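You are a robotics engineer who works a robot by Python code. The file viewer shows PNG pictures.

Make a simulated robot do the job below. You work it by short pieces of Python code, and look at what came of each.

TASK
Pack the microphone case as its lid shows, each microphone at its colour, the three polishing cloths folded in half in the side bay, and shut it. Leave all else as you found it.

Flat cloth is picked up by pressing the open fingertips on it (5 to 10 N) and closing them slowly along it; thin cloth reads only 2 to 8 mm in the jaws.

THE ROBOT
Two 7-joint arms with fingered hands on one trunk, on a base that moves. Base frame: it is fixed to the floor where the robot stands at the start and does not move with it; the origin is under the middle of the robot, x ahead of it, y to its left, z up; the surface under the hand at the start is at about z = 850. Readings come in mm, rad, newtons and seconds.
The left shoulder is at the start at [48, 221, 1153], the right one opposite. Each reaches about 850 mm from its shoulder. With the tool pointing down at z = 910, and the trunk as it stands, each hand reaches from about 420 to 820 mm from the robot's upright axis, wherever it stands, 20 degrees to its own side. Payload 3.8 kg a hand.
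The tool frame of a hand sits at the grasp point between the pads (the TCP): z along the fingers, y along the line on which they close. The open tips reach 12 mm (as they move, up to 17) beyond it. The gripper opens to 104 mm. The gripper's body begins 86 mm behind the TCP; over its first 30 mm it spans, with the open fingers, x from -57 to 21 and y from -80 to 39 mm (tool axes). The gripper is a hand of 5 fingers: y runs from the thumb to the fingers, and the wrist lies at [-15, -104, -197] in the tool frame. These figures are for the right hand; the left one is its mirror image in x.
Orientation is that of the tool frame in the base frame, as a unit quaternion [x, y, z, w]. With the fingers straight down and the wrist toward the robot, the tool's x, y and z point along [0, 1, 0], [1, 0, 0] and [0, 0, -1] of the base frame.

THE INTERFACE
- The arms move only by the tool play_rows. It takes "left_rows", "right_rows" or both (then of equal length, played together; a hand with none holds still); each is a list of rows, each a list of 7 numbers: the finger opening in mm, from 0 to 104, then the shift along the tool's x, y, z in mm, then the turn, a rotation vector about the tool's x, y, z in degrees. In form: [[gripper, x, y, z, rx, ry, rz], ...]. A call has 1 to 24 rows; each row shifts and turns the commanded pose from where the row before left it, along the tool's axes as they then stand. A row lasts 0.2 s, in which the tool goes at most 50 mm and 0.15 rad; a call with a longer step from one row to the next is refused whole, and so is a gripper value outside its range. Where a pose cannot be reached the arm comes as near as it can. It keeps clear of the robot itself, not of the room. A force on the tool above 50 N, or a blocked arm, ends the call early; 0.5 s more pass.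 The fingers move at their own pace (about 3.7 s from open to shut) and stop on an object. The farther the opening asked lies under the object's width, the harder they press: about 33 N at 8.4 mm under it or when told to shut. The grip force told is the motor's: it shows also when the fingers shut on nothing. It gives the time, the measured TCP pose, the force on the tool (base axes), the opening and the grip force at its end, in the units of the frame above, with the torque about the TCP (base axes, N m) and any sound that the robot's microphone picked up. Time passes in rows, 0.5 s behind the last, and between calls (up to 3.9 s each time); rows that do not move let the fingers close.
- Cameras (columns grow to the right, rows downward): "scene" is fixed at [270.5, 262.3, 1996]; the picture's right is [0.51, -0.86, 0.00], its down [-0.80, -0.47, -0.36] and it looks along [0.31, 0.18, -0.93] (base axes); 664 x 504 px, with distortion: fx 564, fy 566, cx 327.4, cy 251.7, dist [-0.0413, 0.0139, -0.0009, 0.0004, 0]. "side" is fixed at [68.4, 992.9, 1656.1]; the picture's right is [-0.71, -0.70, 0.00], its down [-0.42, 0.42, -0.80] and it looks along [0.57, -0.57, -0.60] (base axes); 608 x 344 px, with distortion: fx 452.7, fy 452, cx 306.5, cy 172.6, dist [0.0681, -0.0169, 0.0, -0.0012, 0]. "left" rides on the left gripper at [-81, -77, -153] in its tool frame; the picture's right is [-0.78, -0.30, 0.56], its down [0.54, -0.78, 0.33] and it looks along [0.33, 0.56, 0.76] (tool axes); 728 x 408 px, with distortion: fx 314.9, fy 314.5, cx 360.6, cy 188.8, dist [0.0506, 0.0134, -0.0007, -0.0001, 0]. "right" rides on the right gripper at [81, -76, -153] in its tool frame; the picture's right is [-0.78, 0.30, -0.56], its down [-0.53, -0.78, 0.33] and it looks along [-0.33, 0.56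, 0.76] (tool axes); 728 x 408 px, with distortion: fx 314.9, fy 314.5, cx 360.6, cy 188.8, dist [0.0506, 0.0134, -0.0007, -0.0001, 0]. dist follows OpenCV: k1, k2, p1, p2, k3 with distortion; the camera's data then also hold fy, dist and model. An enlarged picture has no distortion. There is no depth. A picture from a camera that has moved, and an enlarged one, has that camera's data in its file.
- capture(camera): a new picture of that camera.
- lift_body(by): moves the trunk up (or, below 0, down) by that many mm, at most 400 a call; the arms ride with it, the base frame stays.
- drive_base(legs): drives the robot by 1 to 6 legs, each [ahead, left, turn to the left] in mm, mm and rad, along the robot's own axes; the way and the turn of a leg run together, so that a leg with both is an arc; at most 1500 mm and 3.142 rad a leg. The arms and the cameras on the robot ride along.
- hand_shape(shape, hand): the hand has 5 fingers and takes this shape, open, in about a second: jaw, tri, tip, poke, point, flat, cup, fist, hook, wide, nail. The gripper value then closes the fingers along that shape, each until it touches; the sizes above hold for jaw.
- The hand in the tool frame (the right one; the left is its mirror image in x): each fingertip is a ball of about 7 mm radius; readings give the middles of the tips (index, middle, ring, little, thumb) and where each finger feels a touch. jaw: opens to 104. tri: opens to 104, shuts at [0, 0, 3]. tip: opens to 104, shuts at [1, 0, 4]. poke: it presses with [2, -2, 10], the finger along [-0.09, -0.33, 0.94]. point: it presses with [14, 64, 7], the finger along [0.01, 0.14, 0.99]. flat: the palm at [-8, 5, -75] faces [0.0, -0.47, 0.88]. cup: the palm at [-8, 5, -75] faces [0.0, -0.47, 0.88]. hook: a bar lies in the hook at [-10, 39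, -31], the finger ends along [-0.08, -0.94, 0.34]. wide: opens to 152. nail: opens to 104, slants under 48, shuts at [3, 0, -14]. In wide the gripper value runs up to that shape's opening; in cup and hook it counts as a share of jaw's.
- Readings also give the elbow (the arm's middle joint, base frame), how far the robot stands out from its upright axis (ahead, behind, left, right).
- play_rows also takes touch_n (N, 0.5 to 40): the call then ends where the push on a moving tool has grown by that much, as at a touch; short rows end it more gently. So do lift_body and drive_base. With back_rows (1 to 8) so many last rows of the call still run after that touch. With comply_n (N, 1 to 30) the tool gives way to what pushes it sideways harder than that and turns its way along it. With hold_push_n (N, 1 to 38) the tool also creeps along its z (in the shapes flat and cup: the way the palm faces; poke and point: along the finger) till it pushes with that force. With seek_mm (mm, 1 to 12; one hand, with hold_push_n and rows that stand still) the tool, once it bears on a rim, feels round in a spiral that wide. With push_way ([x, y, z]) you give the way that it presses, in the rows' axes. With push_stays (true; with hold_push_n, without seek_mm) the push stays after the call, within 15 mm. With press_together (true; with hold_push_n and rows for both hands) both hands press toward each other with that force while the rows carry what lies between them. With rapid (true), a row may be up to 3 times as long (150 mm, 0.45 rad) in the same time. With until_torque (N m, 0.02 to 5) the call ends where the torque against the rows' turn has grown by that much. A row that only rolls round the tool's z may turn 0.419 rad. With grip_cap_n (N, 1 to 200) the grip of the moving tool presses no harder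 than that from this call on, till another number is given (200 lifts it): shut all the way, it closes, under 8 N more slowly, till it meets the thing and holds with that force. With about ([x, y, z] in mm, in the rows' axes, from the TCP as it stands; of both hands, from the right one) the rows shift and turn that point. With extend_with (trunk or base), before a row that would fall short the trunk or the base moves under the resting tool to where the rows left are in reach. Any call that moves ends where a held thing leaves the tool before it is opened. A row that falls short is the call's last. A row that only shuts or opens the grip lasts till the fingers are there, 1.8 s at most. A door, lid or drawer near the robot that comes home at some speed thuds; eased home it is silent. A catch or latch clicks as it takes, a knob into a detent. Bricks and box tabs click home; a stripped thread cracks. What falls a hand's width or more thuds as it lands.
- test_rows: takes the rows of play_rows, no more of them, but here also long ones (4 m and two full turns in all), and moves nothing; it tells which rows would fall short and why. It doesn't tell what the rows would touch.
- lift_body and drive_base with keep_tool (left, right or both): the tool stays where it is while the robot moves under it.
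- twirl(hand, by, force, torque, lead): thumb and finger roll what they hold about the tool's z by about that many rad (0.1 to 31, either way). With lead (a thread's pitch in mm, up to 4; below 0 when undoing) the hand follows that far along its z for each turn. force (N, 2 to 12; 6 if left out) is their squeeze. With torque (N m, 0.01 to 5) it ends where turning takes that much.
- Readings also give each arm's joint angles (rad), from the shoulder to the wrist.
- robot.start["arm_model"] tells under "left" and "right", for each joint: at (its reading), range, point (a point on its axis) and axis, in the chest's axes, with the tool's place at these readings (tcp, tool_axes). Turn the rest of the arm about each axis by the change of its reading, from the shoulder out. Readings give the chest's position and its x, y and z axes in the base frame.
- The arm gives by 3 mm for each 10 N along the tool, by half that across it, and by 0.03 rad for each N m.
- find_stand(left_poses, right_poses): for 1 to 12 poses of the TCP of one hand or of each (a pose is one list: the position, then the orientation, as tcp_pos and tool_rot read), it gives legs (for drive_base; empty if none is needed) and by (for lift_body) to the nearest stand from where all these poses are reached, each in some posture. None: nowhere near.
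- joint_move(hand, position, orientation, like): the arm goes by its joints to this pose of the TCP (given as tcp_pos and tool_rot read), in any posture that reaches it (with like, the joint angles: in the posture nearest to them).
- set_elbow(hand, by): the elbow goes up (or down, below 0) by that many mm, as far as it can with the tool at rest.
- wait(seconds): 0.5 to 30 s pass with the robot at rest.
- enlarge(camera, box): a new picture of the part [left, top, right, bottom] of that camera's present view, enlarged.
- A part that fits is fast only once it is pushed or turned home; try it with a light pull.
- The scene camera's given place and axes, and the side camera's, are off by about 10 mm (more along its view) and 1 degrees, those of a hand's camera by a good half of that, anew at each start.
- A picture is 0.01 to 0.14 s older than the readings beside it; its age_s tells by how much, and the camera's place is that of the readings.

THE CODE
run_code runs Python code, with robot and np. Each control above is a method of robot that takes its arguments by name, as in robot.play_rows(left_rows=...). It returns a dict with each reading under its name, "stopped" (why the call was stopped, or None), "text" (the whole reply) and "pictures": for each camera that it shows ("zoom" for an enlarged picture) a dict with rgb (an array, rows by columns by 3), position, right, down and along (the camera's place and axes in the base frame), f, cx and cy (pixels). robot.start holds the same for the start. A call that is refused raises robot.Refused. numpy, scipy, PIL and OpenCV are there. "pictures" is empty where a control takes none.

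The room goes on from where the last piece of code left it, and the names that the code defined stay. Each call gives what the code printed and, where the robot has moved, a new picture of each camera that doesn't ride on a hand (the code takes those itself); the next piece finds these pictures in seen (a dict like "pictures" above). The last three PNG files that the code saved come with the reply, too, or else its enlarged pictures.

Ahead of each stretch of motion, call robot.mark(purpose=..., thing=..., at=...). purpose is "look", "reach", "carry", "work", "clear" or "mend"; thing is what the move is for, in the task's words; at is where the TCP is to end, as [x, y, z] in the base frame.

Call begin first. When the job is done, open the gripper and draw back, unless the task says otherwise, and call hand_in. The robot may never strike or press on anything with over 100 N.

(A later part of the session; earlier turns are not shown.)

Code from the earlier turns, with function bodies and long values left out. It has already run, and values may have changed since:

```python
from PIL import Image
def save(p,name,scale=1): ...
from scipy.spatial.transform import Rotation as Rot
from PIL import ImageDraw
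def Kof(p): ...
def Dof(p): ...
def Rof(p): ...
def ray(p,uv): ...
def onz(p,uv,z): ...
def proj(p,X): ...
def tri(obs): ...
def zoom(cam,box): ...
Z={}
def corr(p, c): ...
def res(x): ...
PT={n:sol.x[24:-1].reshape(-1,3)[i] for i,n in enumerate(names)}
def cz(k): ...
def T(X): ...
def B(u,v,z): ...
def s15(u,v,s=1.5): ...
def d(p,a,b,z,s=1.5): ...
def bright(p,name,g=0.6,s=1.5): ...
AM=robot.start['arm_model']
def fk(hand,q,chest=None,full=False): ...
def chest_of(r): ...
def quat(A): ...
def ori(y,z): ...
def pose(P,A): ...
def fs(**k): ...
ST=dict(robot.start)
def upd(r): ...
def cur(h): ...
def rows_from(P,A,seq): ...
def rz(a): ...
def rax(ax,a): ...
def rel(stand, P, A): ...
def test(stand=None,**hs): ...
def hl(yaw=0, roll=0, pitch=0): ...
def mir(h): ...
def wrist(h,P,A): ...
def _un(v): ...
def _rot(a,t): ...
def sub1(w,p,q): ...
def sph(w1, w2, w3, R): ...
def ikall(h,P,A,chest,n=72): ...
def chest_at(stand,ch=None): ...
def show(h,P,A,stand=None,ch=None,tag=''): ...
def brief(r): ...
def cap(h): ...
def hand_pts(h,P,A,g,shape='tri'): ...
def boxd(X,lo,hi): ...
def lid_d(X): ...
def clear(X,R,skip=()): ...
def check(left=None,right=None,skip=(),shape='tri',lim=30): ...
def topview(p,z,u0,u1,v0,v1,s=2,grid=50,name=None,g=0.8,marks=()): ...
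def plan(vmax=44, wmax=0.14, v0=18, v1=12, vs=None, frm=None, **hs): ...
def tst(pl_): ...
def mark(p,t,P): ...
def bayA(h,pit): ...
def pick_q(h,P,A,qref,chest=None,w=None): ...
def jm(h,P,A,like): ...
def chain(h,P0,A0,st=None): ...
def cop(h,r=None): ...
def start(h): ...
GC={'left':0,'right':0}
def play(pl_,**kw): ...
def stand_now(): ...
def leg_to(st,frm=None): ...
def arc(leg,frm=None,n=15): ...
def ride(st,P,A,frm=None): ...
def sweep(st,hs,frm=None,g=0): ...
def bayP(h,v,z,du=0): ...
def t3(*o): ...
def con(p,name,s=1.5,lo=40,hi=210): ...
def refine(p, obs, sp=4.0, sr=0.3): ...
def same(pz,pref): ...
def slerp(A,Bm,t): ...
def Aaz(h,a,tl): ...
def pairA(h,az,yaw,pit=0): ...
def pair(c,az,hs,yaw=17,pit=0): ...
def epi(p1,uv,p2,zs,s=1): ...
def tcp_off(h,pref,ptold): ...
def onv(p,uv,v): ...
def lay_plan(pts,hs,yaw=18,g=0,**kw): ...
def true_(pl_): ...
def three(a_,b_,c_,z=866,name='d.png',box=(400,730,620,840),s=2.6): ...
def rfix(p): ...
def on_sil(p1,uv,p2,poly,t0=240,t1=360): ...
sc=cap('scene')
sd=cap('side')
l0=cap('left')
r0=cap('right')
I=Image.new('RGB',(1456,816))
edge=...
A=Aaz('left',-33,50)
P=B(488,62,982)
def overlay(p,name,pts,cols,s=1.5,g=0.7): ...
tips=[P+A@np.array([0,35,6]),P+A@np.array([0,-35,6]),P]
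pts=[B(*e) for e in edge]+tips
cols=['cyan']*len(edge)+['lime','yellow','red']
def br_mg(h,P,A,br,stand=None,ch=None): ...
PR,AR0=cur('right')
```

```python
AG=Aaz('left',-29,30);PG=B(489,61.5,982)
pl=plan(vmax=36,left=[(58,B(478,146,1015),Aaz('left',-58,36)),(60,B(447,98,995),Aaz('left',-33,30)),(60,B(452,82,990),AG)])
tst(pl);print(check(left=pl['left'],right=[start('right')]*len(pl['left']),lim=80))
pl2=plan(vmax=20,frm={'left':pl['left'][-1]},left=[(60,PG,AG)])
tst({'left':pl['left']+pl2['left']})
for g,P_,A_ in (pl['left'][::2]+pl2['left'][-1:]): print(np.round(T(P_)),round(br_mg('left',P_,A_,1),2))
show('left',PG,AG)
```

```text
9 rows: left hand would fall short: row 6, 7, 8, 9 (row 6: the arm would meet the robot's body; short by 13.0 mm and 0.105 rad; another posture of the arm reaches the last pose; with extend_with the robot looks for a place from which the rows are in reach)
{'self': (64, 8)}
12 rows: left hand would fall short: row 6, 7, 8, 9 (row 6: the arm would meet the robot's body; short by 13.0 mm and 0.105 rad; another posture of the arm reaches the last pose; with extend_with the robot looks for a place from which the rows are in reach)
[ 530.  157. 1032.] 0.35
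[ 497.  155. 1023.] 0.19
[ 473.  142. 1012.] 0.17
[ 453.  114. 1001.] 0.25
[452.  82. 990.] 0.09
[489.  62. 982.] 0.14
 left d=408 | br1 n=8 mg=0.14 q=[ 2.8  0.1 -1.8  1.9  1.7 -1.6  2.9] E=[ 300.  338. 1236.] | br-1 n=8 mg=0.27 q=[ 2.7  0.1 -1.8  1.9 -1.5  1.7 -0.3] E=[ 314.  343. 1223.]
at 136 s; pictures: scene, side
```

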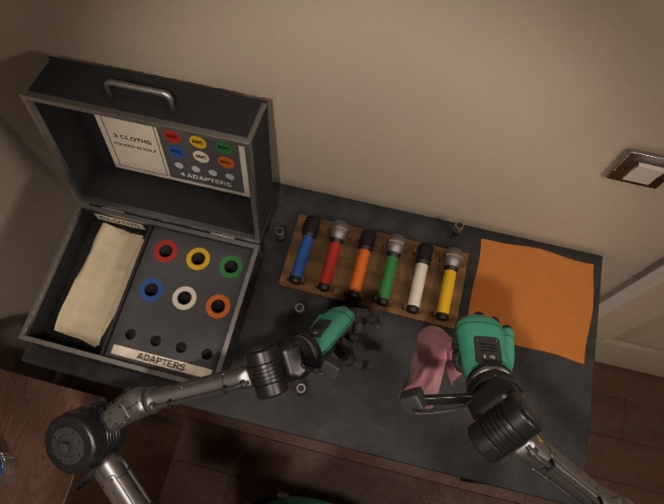

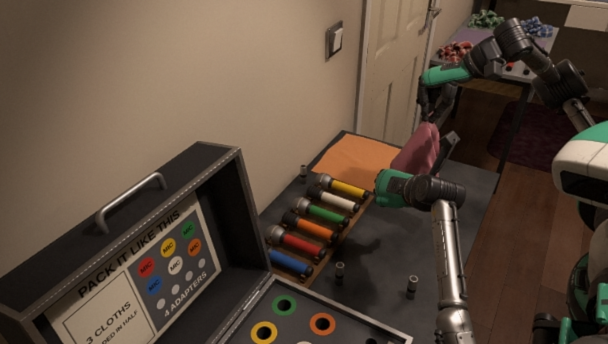

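```python
PR,AR0=cur('right')
def xf(dy,d): 
    R_=rz(dy);return (lambda X: PR+B(*d)+R_@(X-PR)),R_
f_,R_=xf(-24,(35,15,5))
AG=R_@Aaz('left',-29,36);PG=f_(B(489,61.5,982));PRE=f_(B(450,83,992))
print(T(PG),T(PRE));show('right',f_(PR),R_@AR0);show('left',PG,AG);show('left',PRE,AG)
pl=plan(vmax=20,wmax=0.09,v0=8,v1=6,left=[(58,B(528,165,1015),Aaz('left',-68,38)),(60,PRE,AG)],right=[(0,PR+B(20,8,3),rz(-14)@AR0),(0,f_(PR),R_@AR0)])
tst(pl);print(check(**pl,lim=80))
pl2=plan(vmax=20,frm={'left':pl['left'][-1]},left=[(60,PG,AG)])
tst({'left':pl['left']+pl2['left'],'right':pl['right']+[pl['right'][-1]]*len(pl2['left'])})
print([T(f_(B(*e))).round() for e in edge])
```

```text
[540.3  97.  987. ] [513.4 132.5 997. ]
 right d=510 | br1 n=10 mg=0.25 q=[ 2.7  0.4 -1.6  1.4 -1.6  1.7 -1.9] E=[ 302. -194. 1219.] | br-1 n=10 mg=0.25 q=[ 2.7  0.4 -1.6  1.4  1.5 -1.7  1.2] E=[ 302. -194. 1219.]
 left d=357 | br1 n=16 mg=0.40 q=[ 2.3  0.6 -1.5  2.1  1.1 -1.6  2.4] E=[ 353.  463. 1110.] | br-1 n=16 mg=0.40 q=[ 2.3  0.6 -1.5  2.1 -2.   1.6 -0.7] E=[ 353.  463. 1110.]
 left d=322 | br1 n=22 mg=0.26 q=[ 2.1  0.7 -1.3  2.3  1.1 -1.7  2.3] E=[ 349.  492. 1070.] | br-1 n=22 mg=0.26 q=[ 2.1  0.7 -1.3  2.3 -2.1  1.7 -0.8] E=[ 349.  492. 1070.]
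9 rows: every row is in reach
{'self': (74, 3)}
12 rows: every row is in reach
[array([603.,  82., 928.]), array([570.,  99., 955.]), array([562., 106., 963.]), array([553., 116., 970.]), array([540., 126., 975.]), array([535., 120., 973.]), array([535., 112., 968.]), array([535., 107., 966.]), array([522.,  95., 959.]), array([516.,  67., 952.])]
at 136 s; pictures: scene, side
```

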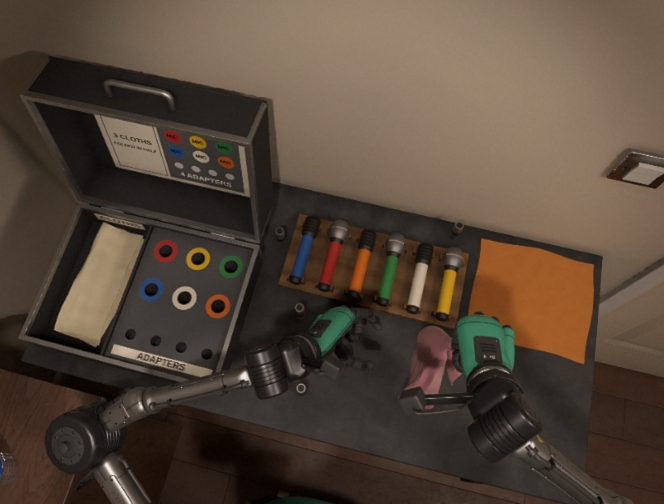

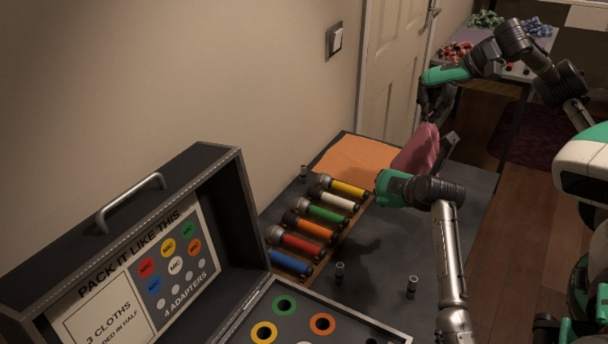

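```python
mark('mend','pink polishing cloth',PG)
r=play(pl)
l0=cap('left');r0=cap('right')
def box_for(p,X,half=80,asp=1.78):
    q=proj(p,X);H,Wd=p['rgb'].shape[:2];hw=half*asp
    x0=int(np.clip(q[0]-hw,0,Wd-2*hw));y0=int(np.clip(q[1]-half,0,H-2*half));return [x0,y0,int(x0+2*hw),int(y0+2*half)]
Z['l0_18']=zoom('left',box_for(l0,PG,70));Z['r0_18']=zoom('right',box_for(r0,PG,60));Z['sc_18']=zoom('scene',box_for(sc,PG+B(20,0,40),55,1.32))
tips=[PG+AG@np.array([0,37,6]),PG+AG@np.array([0,-37,6]),PG]
pts=[f_(B(*e)) for e in edge]+tips
overlay(cz('l0_18'),'a.png',pts,cols);overlay(cz('r0_18'),'b.png',pts,cols);overlay(cz('sc_18'),'c.png',pts,cols)
```

```text
t=138.5 stopped=None
 left: T=[514.  131.9 997.1] w=59.3 gf=0.1 F=[ 0.4 -0.  -1.4] q=[2.243, 0.688, -1.442, 2.251, 1.134, -1.644, 2.381] E=[ 334.9  496.7 1104. ]
 right: T=[ 580.4   48.4 1170.2] w=0.0 gf=14.1 F=[ 0.1  0.2 -0.5] q=[2.585, 0.398, -1.461, 1.417, 1.393, -1.808, 1.208] E=[ 323.1 -194.5 1198.2]
  err left [ 0.6 -0.5  0.1] 0.5
  err right [0.1 0.  0.1] 0.2
["left joints allow a turn about the tool's z of: [1.571, -0.873]", "right joints allow a turn about the tool's z of: [1.047, -2.269]"]
at 140 s; pictures: scene, side, a.png, b.png, c.png
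```

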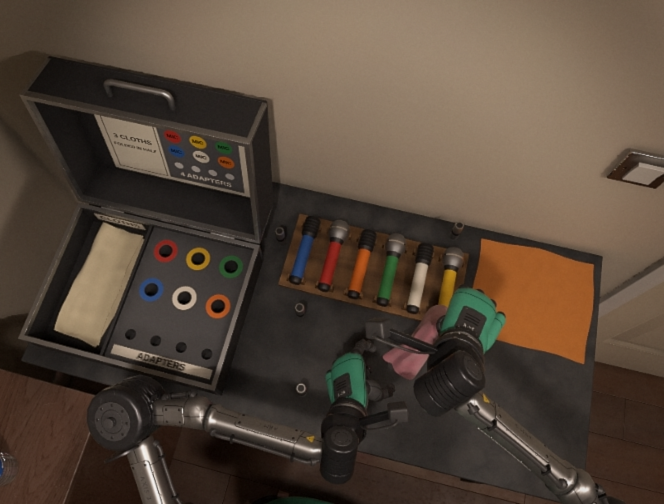

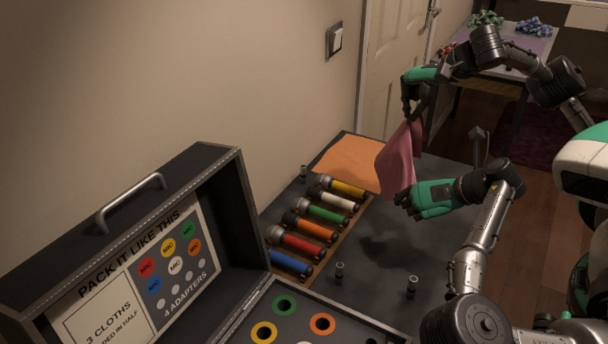

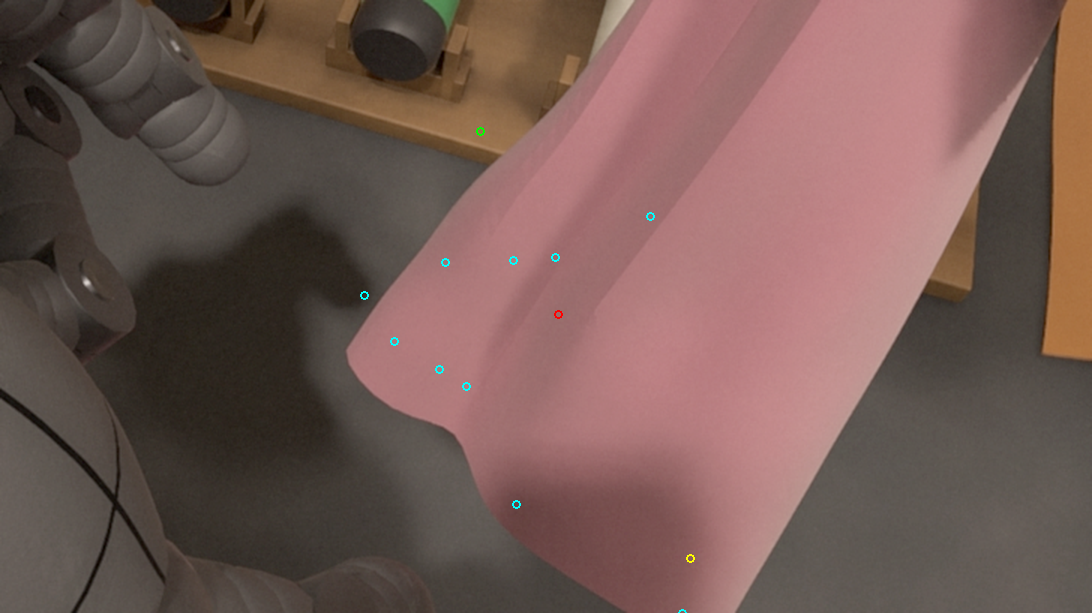

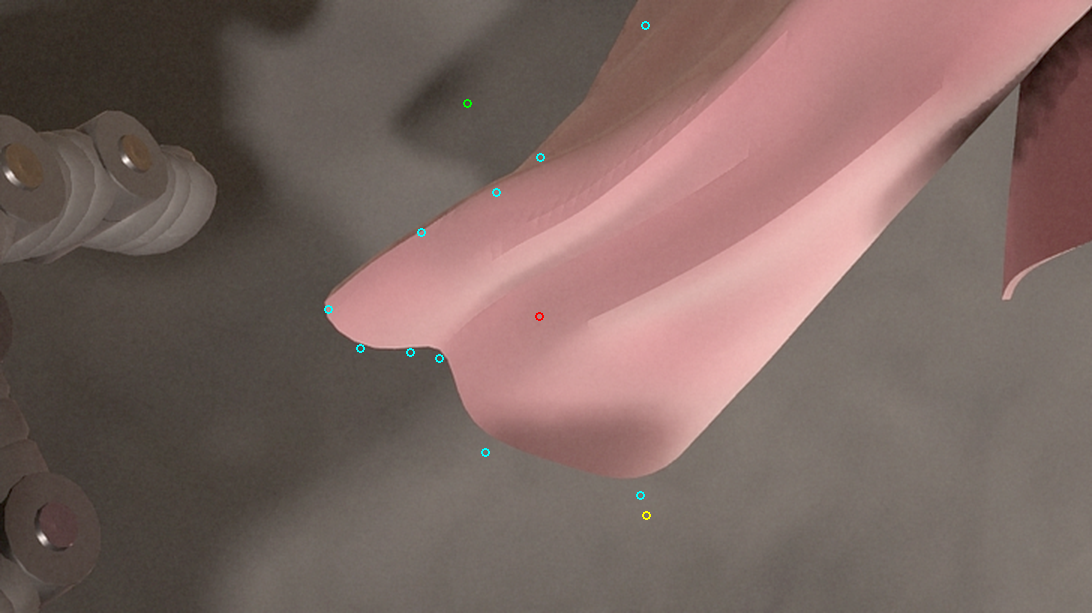

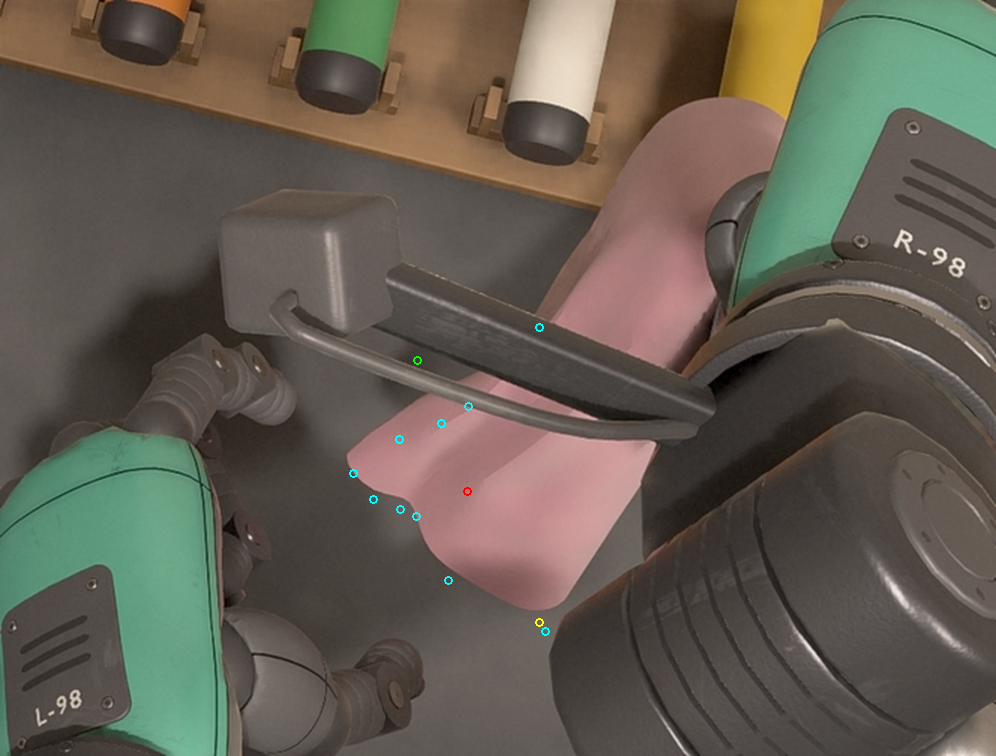

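```python
L,R_c,S=cz('l0_18'),cz('r0_18'),cz('sc_18')
for nm,a,b,c in(('k1',(347,353),(326,303),(347,457)),('k2',(456,434),(441,348),(410,501)),('k3',(505,528),(484,428),(438,555))):
    print(nm);t3((L,s15(*a)),(S,s15(*c)));t3((R_c,s15(*b)),(S,s15(*c)));t3((L,s15(*a)),(R_c,s15(*b)))
print((proj(L,PT['tray_NR'])+.5)*1.5,T(onz(L,s15(963,302),848)),T(PT['tray_NR']))
print(np.array(ST['left_fingertips']))
print([ (proj(L,x)+.5)*1.5 for x in np.array(ST['left_fingertips'])[[0,4]]],[ (proj(S,x)+.5)*1.5 for x in np.array(ST['left_fingertips'])[[0,4]]])
```

```text
k1
[551.8 128.5 932.1] [2.2, 2.2]
[ 538.1  129.5 1003.9] [0.7, 0.7]
[542.5 126.6 950.6] [2.0, 2.0]
k2
[548.  106.7 918.7] [0.4, 0.4]
[534.5 110.5 987.5] [0.6, 0.6]
[537.9 105.5 942.4] [1.4, 1.4]
k3
[538.   94.  906.1] [0.8, 0.8]
[524.1 100.  979.9] [0.7, 0.7]
[526.1  93.7 938. ] [1.0, 1.0]
[978.  283.1] [659.2  -7.  848. ] [663.2  -8.7 852.5]
[[ -0.4  37.2   3.7]
 [  8.3  -4.3 -46.3]
 [ 24.8  -7.4 -55.5]
 [ 35.8  -7.9 -62.1]
 [ -0.1 -37.    3.1]]
[array([ 110.9, 2201.3]), array([ 232.4, 2354.2])] [array([  95.8, 2076.2]), array([ 241.5, 2171.5])]
at 140 s; pictures: none, as the robot has not moved
```

```python
L17=dict(cz('l0_17'));L17['position']=f_(L17['position'])
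for k in('right','down','along'): L17[k]=R_@L17[k]
for nm,a,b in(('k1',(347,353),(356,547)),('k2',(456,434),(433,508)),('k3',(505,528),(505,526))):
    print(nm);t3((L,s15(*a)),(L17,s15(*b)))
Z['sd_18']=zoom('side',[350,100,480,230]);SD=cz('sd_18')
Pl,Al=cur('left');ft=[Pl+Al@np.array(x) for x in np.array(ST['left_fingertips'])[[0,4]]]
overlay(SD,'a.png',pts+ft,cols+['white','white'],s=2.2)
overlay(L,'b.png',pts+ft,cols+['white','white'],s=1.5)
overlay(S,'c.png',pts+ft,cols+['white','white'],s=1.5)
```

```text
k1
[537.3 125.6 962.4] [2.0, 2.0]
k2
[531.4 105.7 957.4] [1.2, 1.2]
k3
[520.   94.9 953.8] [0.6, 0.6]
at 141 s; pictures: a.png, b.png, c.png
```

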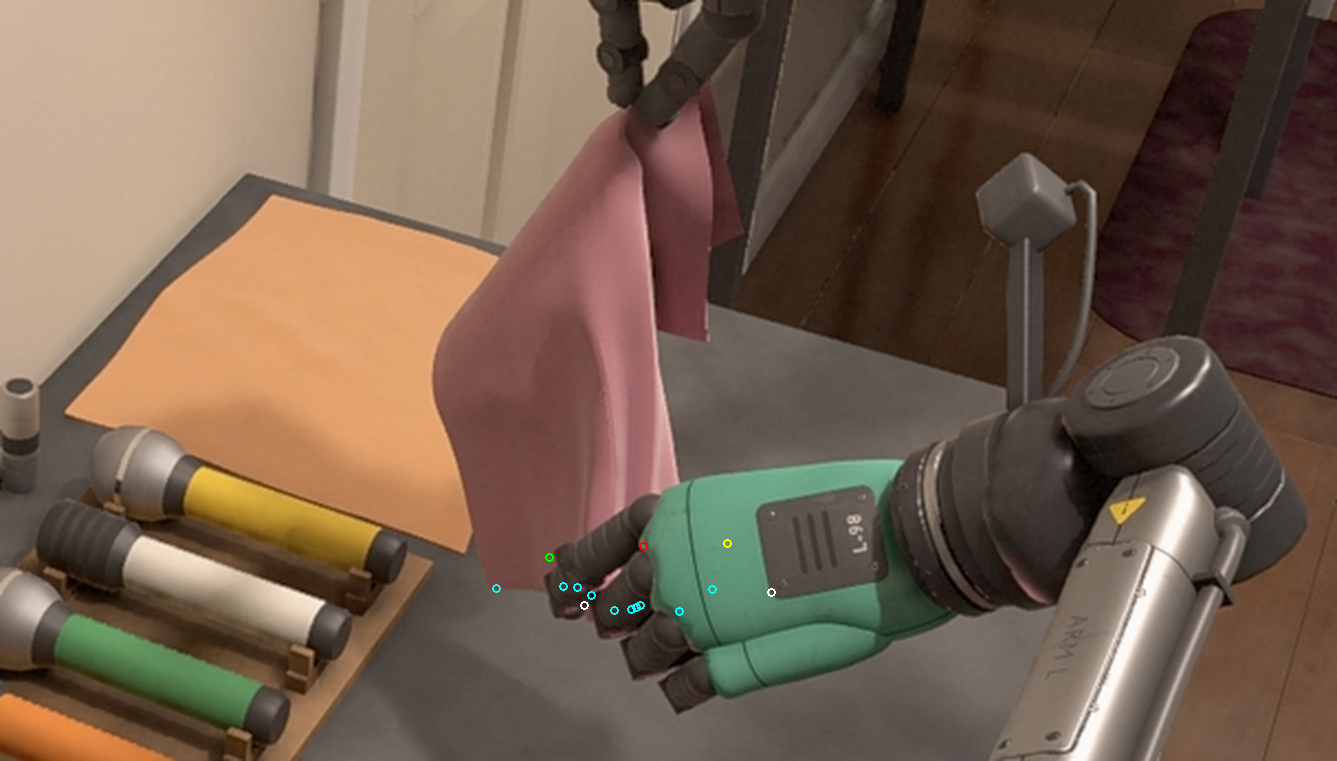

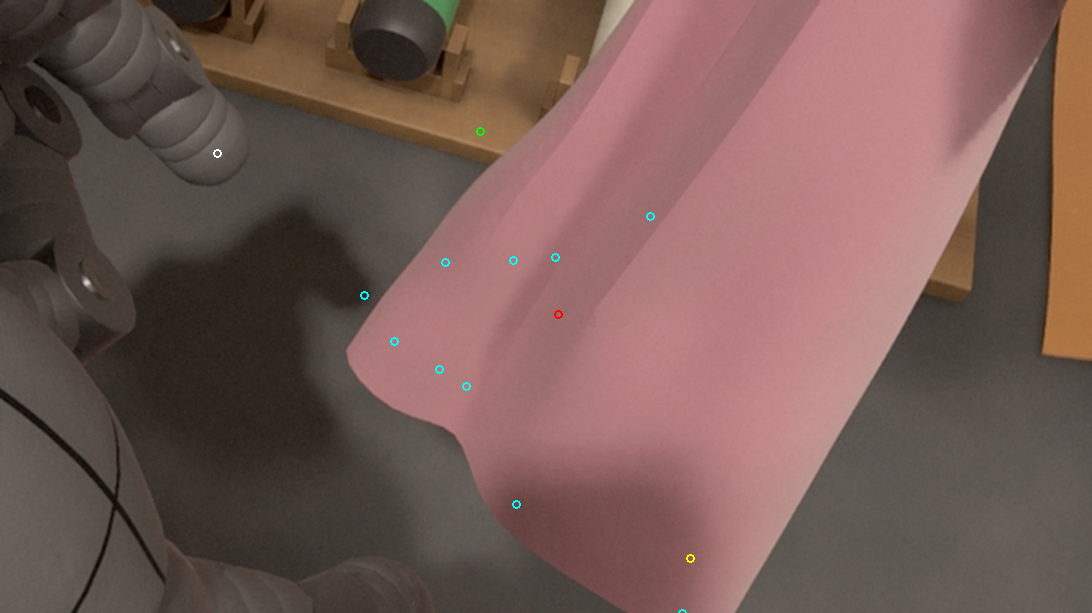

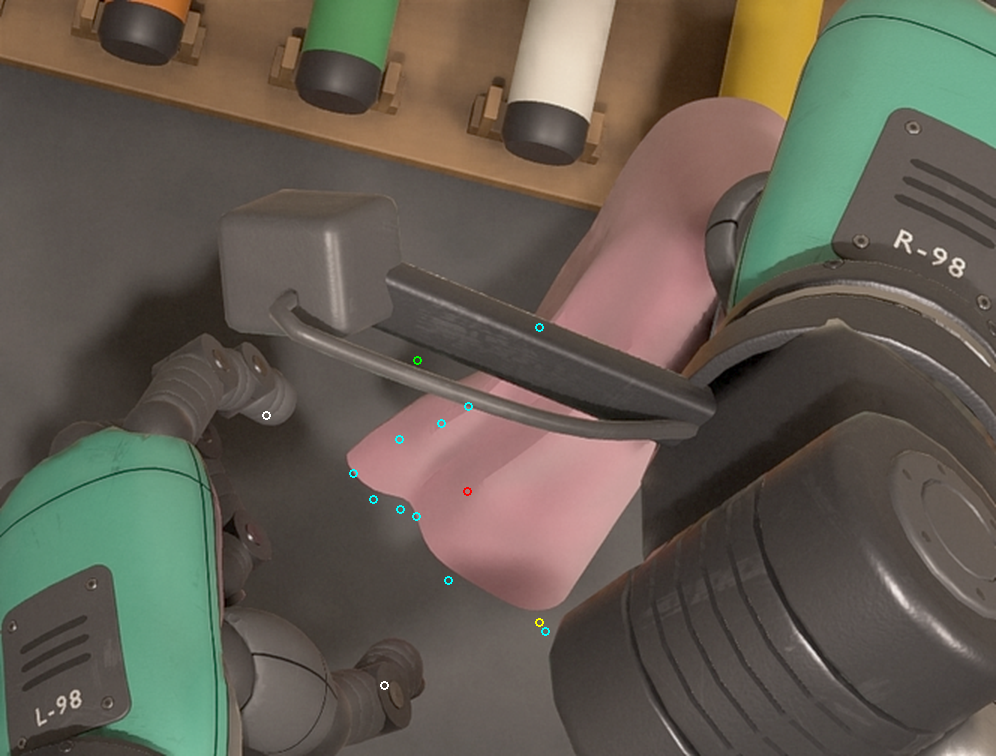

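```python
PG=B(538,98,981)
mark('mend','pink polishing cloth',PG)
pl=plan(vmax=16,v0=8,v1=6,left=[(60,PG,AG)])
r=play(pl)
l0=cap('left');r0=cap('right')
Z['l0_19']=zoom('left',box_for(l0,PG,85));Z['r0_19']=zoom('right',box_for(r0,PG,60));Z['sc_19']=zoom('scene',box_for(sc,PG+B(20,0,40),55,1.32))
bright(Z['l0_19'],'a.png',0.7);bright(Z['r0_19'],'b.png',0.7);bright(Z['sc_19'],'c.png',0.7)
```

```text
t=141.9 stopped=None
 left: T=[537.7  98.  980.6] w=59.3 gf=0.1 F=[ 0.4 -0.3 -1.2] q=[2.22, 0.562, -1.501, 2.133, 1.08, -1.607, 2.402] E=[ 355.  465. 1103.]
 right: T=[ 580.4   48.3 1170.2] w=0.0 gf=14.2 F=[ 0.2  0.2 -0.5] q=[2.585, 0.4, -1.461, 1.417, 1.393, -1.808, 1.208] E=[ 323.1 -194.5 1198.2]
  err left [-0.3 -0.  -0.4] 0.4
["left joints allow a turn about the tool's z of: [1.571, -0.873]"]
at 142 s; pictures: scene, side, a.png, b.png, c.png
```

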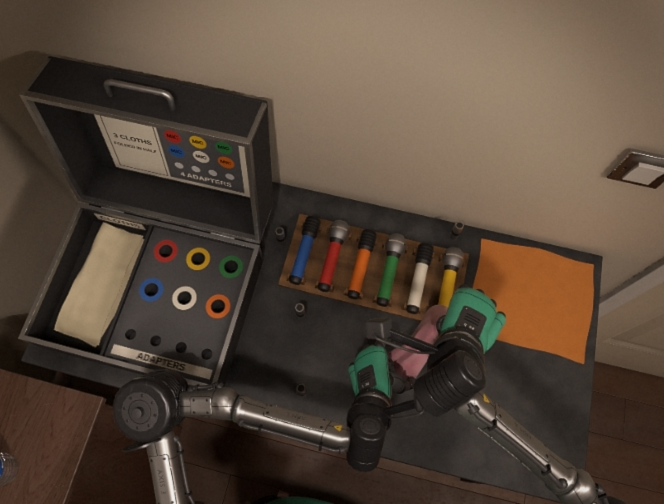

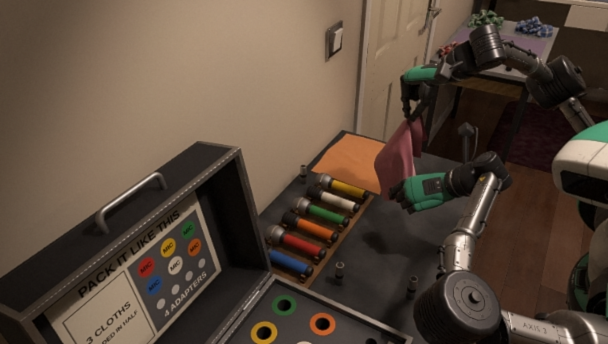

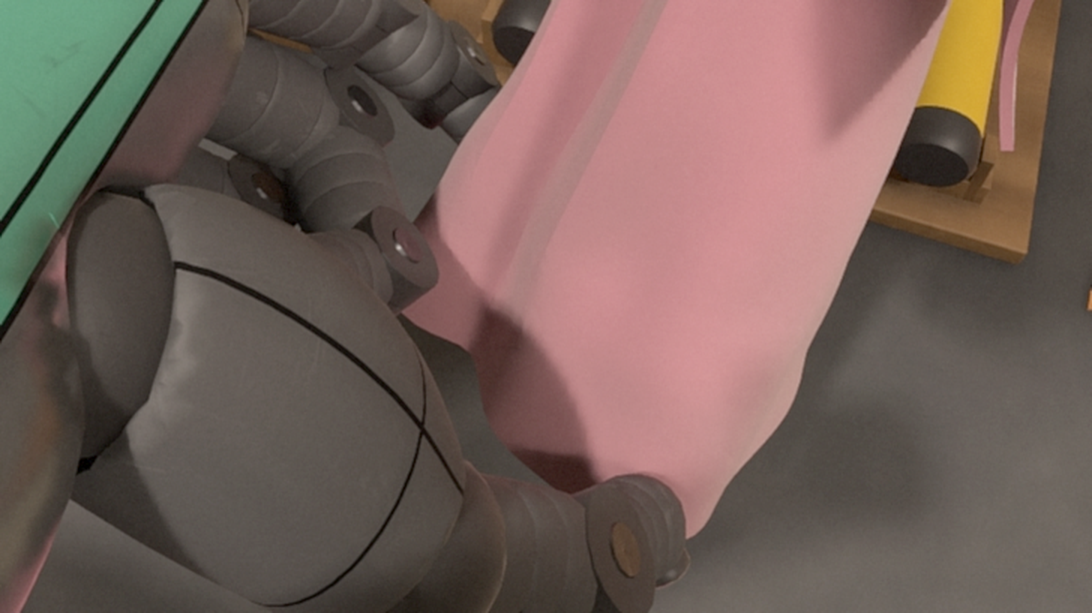

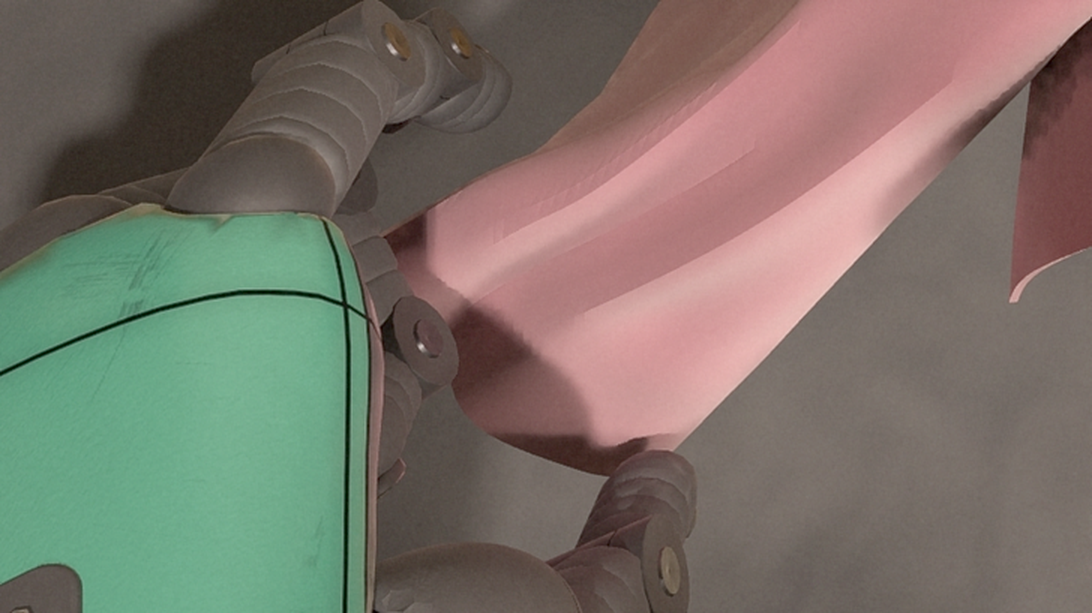

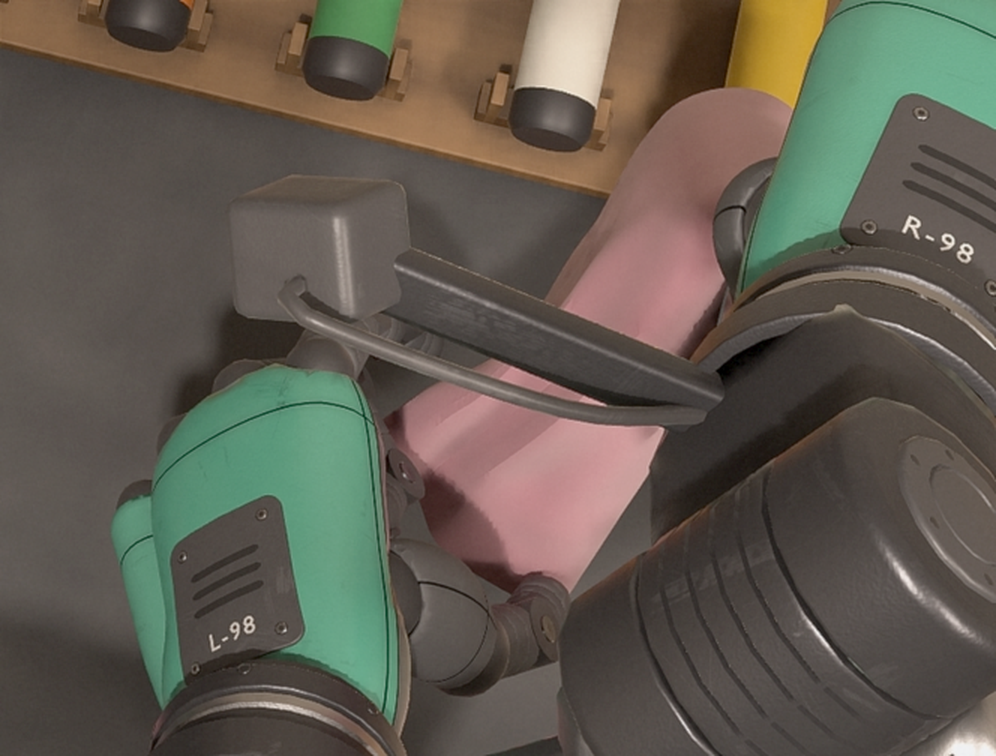

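```python
mark('mend','pink polishing cloth',PG)
r=robot.play_rows(left_rows=[[0,0,0,0,0,0,0]]*3,grip_cap_n=14);GC['left']=0;brief(r);print(r['text'][:300]);print(np.array(r['left_fingertips']),r.get('left_touch'))
Z['l0_20']=zoom('left',box_for(l0,PG,85));Z['r0_20']=zoom('right',box_for(r0,PG,60));Z['sd_20']=zoom('side',[350,100,480,230])
bright(Z['l0_20'],'a.png',0.7);bright(Z['r0_20'],'b.png',0.7);bright(Z['sd_20'],'c.png',0.7,2)
```

```text
t=145.8 stopped=None
 left: T=[537.7  98.4 980.8] w=0.0 gf=14.0 F=[ 0.3 -0.2 -1.3] q=[2.22, 0.564, -1.499, 2.133, 1.079, -1.606, 2.402] E=[ 355.  465. 1103.]
 right: T=[ 580.3   48.5 1170.3] w=0.0 gf=14.5 F=[ 0.   0.1 -0.3] q=[2.585, 0.4, -1.461, 1.417, 1.393, -1.808, 1.208] E=[ 323.1 -194.5 1198.2]
time_s: 145.8
left_tcp_pos: [490.6, 241.1, 980.8]
left_tool_rot: [0.305, 0.902, -0.098, 0.291]
left_wrist_force: [0.3, -0.1, -1.3]
left_mean force: [0.26, -0.07, -1.37]
left_wrist_torque: [0.02, -0.13, 0.01]
left_width: 0.0
left_grasp_force: 14.0
left_shape: tip
left_fingertips: [[-1.9, 6.3, 4.9], [
[[ -1.9   6.3   4.9]
 [  8.6  -4.4 -56.8]
 [ 24.   -8.  -63.7]
 [ 36.2  -7.  -69.2]
 [ -0.1  -7.4   4. ]] None
at 146 s; pictures: scene, side, a.png, b.png, c.png
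```

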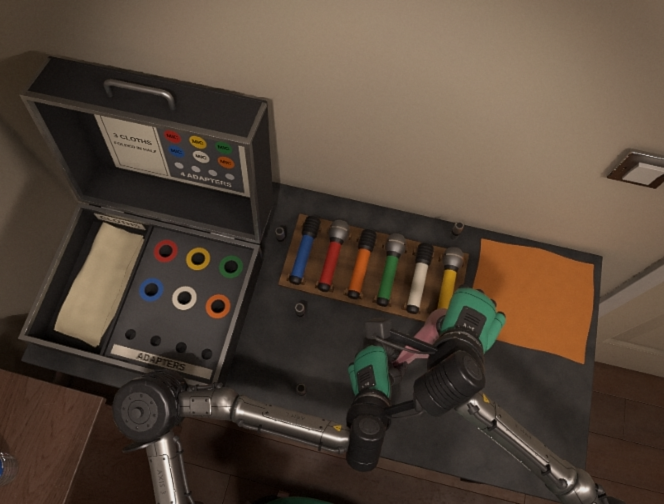

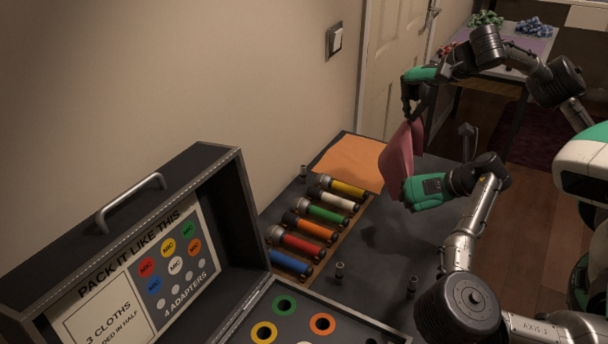

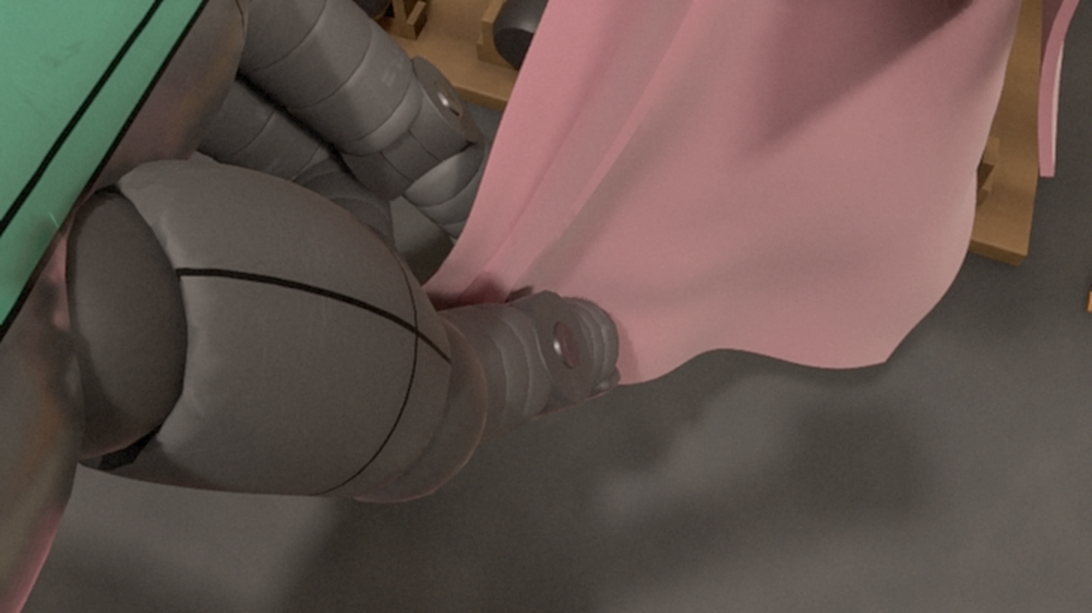

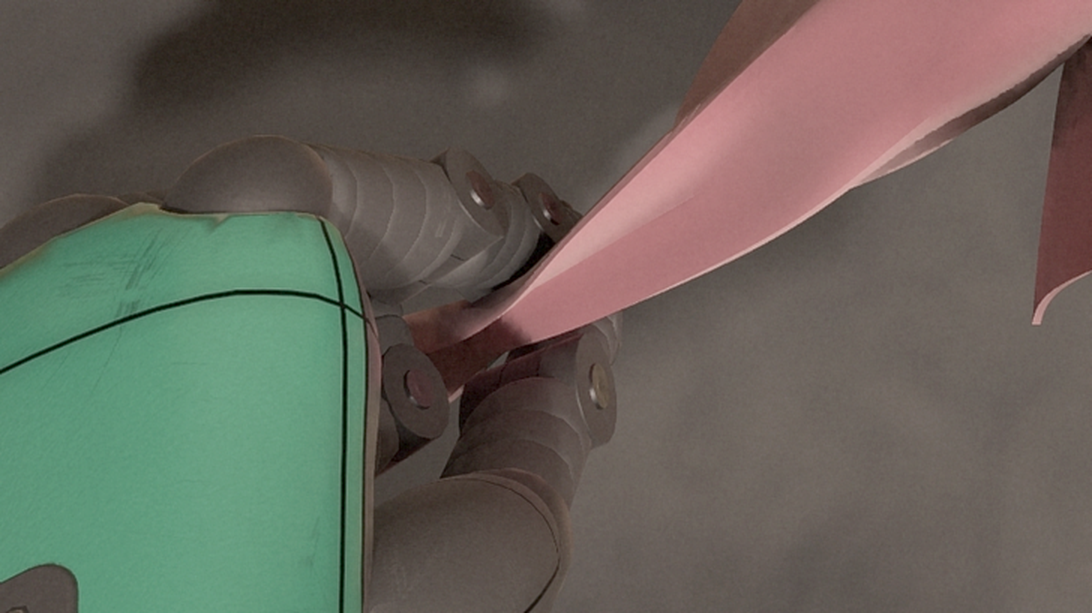

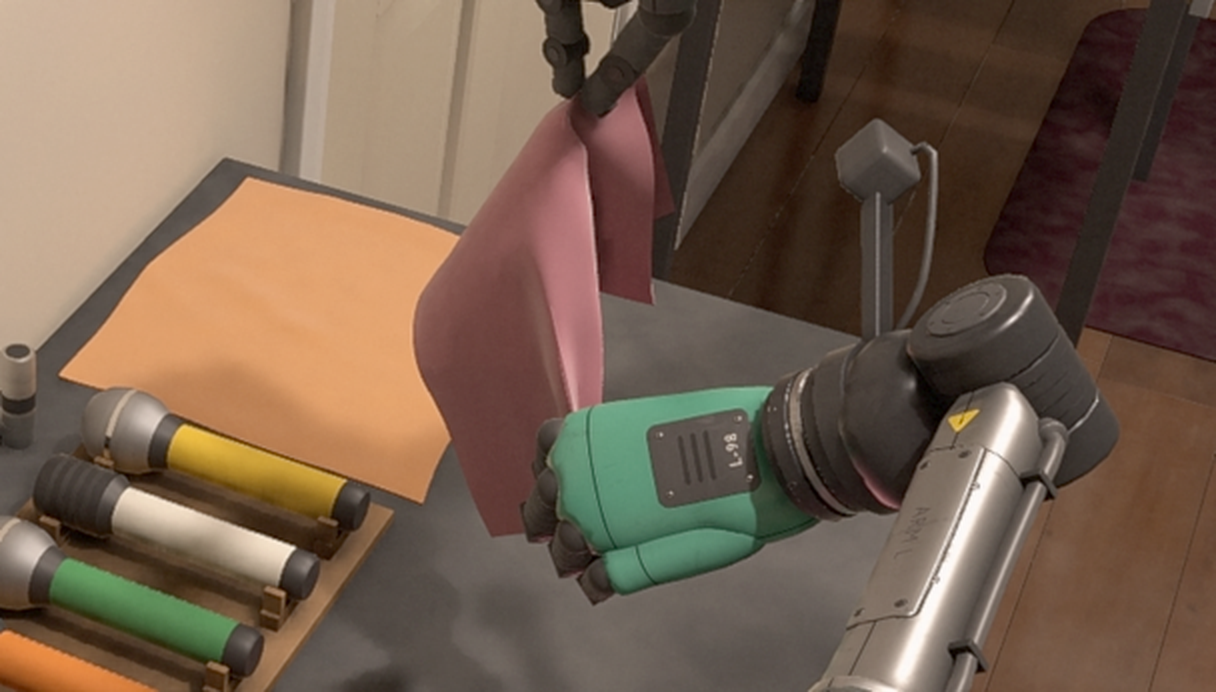

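```python
Pl,Al=cur('left');Pr,Ar=cur('right')
end=pair(B(525,115,1068),0,93,17,0)
def level_plan(end,n=5,**kw):
    Pl,Al=cur('left');Pr,Ar=cur('right');d0=Pl-Pr;d1=end['left'][0]-end['right'][0];c0=(Pl+Pr)/2;c1=(end['left'][0]+end['right'][0])/2
    w={'left':[],'right':[]};ax=np.cross(d0,d1);an=np.arctan2(np.linalg.norm(ax),d0@d1);ax/=np.linalg.norm(ax)
    for t in np.linspace(0,1,n+1)[1:]:
        s=np.linalg.norm(d0)+(np.linalg.norm(d1)-np.linalg.norm(d0))*min(1,t*2.5)
        d=Rot.from_rotvec(ax*an*t).apply(d0/np.linalg.norm(d0))*s;c=c0+(c1-c0)*t
        w['left'].append((0,c+d/2,slerp(Al,end['left'][1],t)));w['right'].append((0,c-d/2,slerp(Ar,end['right'][1],t)))
    return plan(**kw,**w)
pl=level_plan(end,vmax=16,wmax=0.08,v0=6,v1=5)
ok=tst(pl);print(check(**pl,lim=80),[round(np.linalg.norm(a[1]+4*a[2][:,2]-b[1]-4*b[2][:,2]+B(7,2,7))) for a,b in zip(pl['left'],pl['right'])])
if ok:
    mark('mend','pink polishing cloth',end['left'][0]);r=play(pl)
    l0=cap('left');r0=cap('right');Z['sd_21']=zoom('side',[330,110,480,250])
    bright(l0,'a.png',0.7);bright(r0,'b.png',0.7);bright(Z['sd_21'],'c.png',0.7,2)
```

```text
16 rows: every row is in reach
{'self': (17, 13)} [191, 189, 187, 185, 183, 181, 181, 181, 183, 183, 184, 185, 186, 187, 188, 188]
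t=149.5 stopped=None
 left: T=[ 525.5  208.  1067. ] w=0.0 gf=13.7 F=[-0.2 -0.2 -0.7] q=[2.33, 0.794, -1.321, 1.878, 1.578, -1.564, 0.827] E=[ 306.8  522.1 1118. ]
 right: T=[ 524.8   21.7 1076.2] w=0.0 gf=14.2 F=[ 0.4  0.3 -0.2] q=[2.361, 0.775, -1.33, 1.859, 1.587, -1.583, 0.838] E=[ 311.4 -291.7 1125.9]
  err left [ 0.5 -0.   0. ] 0.3
  err right [-0.2 -0.3  1.2] 0.4
["left joints allow a turn about the tool's z of: [2.094, -2.094]", "right joints allow a turn about the tool's z of: [1.92, -2.094]"]
at 150 s; pictures: scene, side, a.png, b.png, c.png
```

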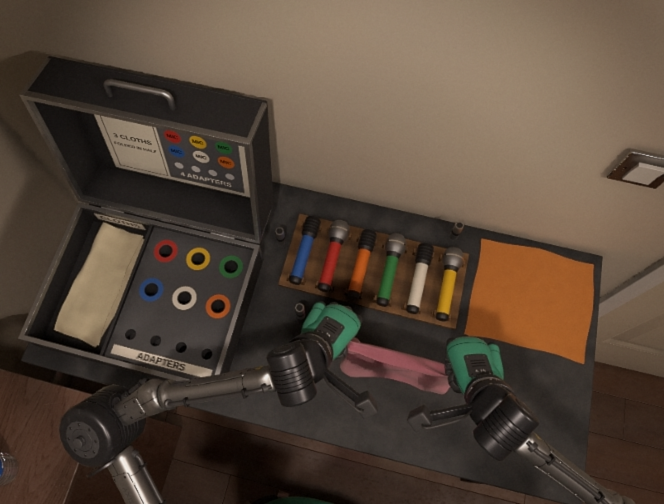

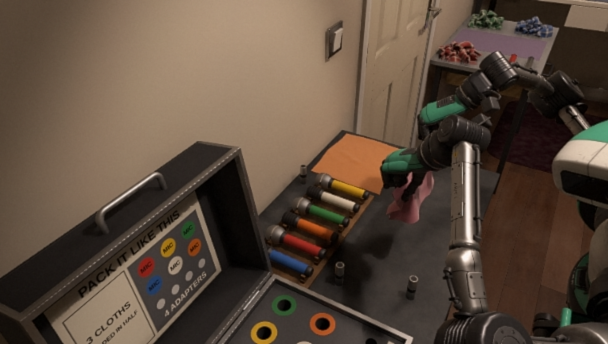

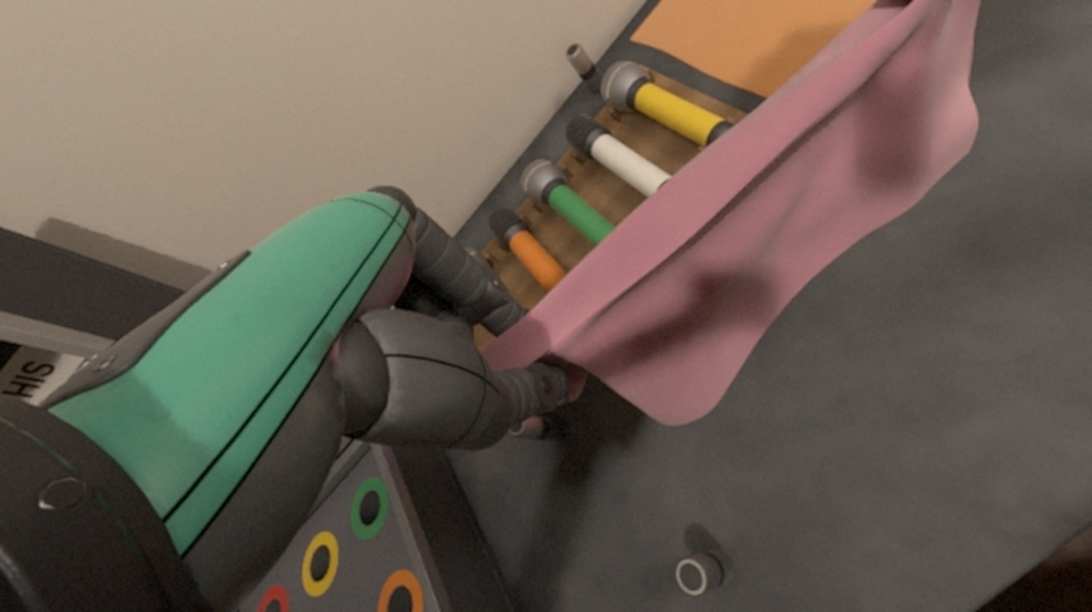

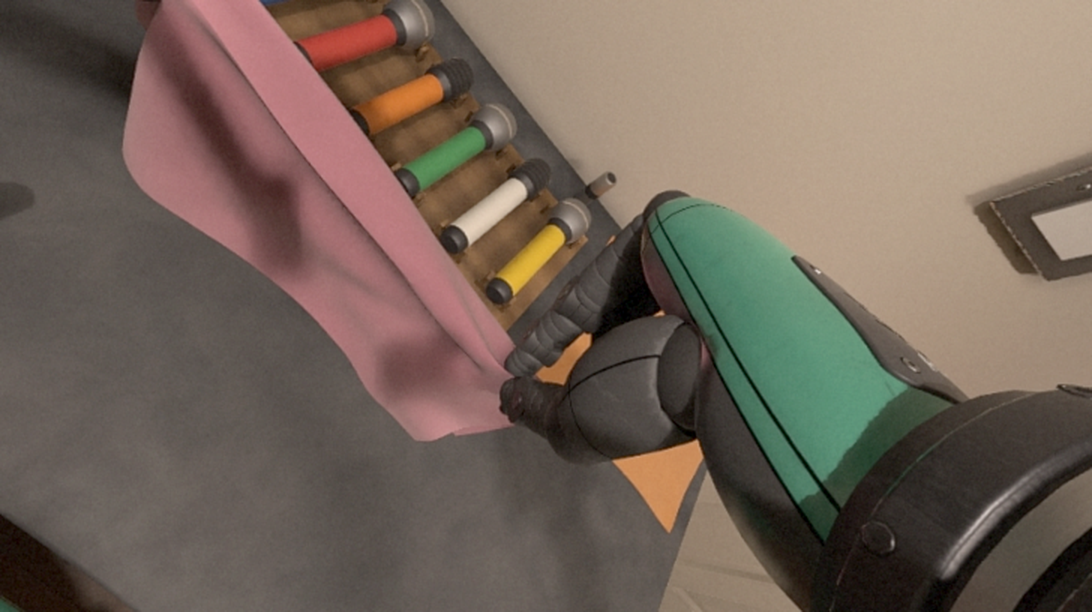

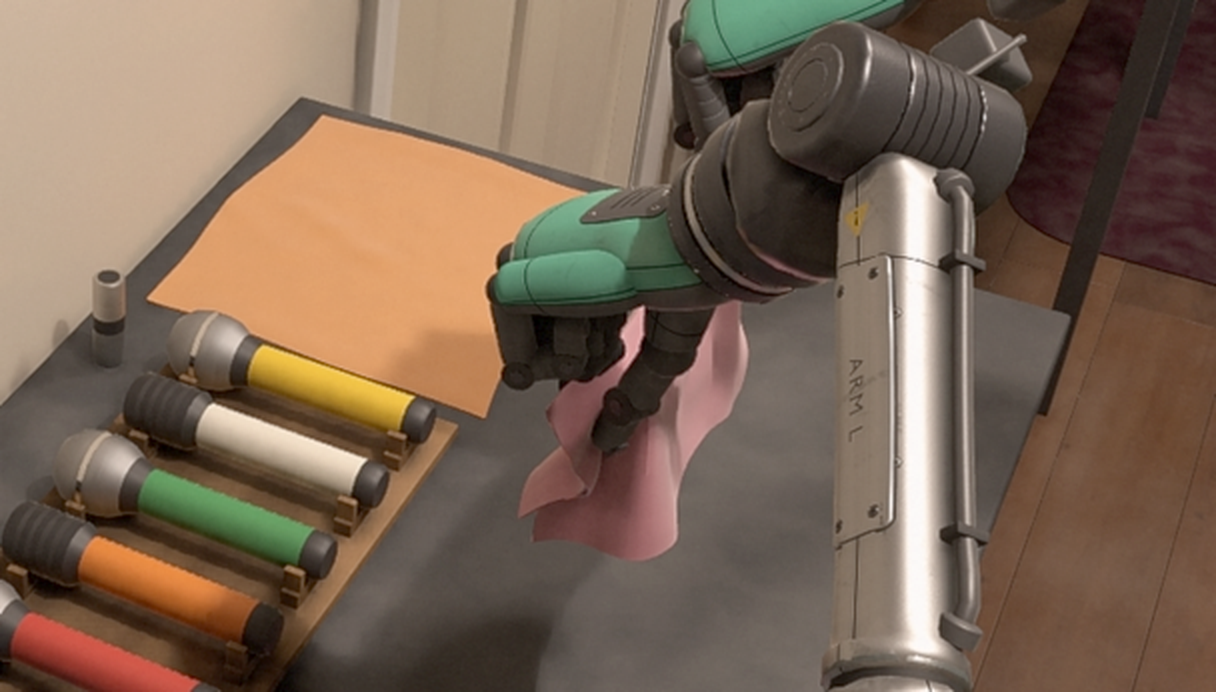

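```python
Z['sd_22']=zoom('side',[375,170,445,240]);Z['sc_22']=zoom('scene',[325,300,475,420]);Z['l0_22']=zoom('left',[280,130,560,330])
bright(Z['sd_22'],'a.png',0.7,2);bright(Z['sc_22'],'b.png',0.7,1.5);bright(Z['l0_22'],'c.png',0.7,1.5)
print(ST['time_s'])
```

```text
149.5
at 150 s; pictures: a.png, b.png, c.png
```

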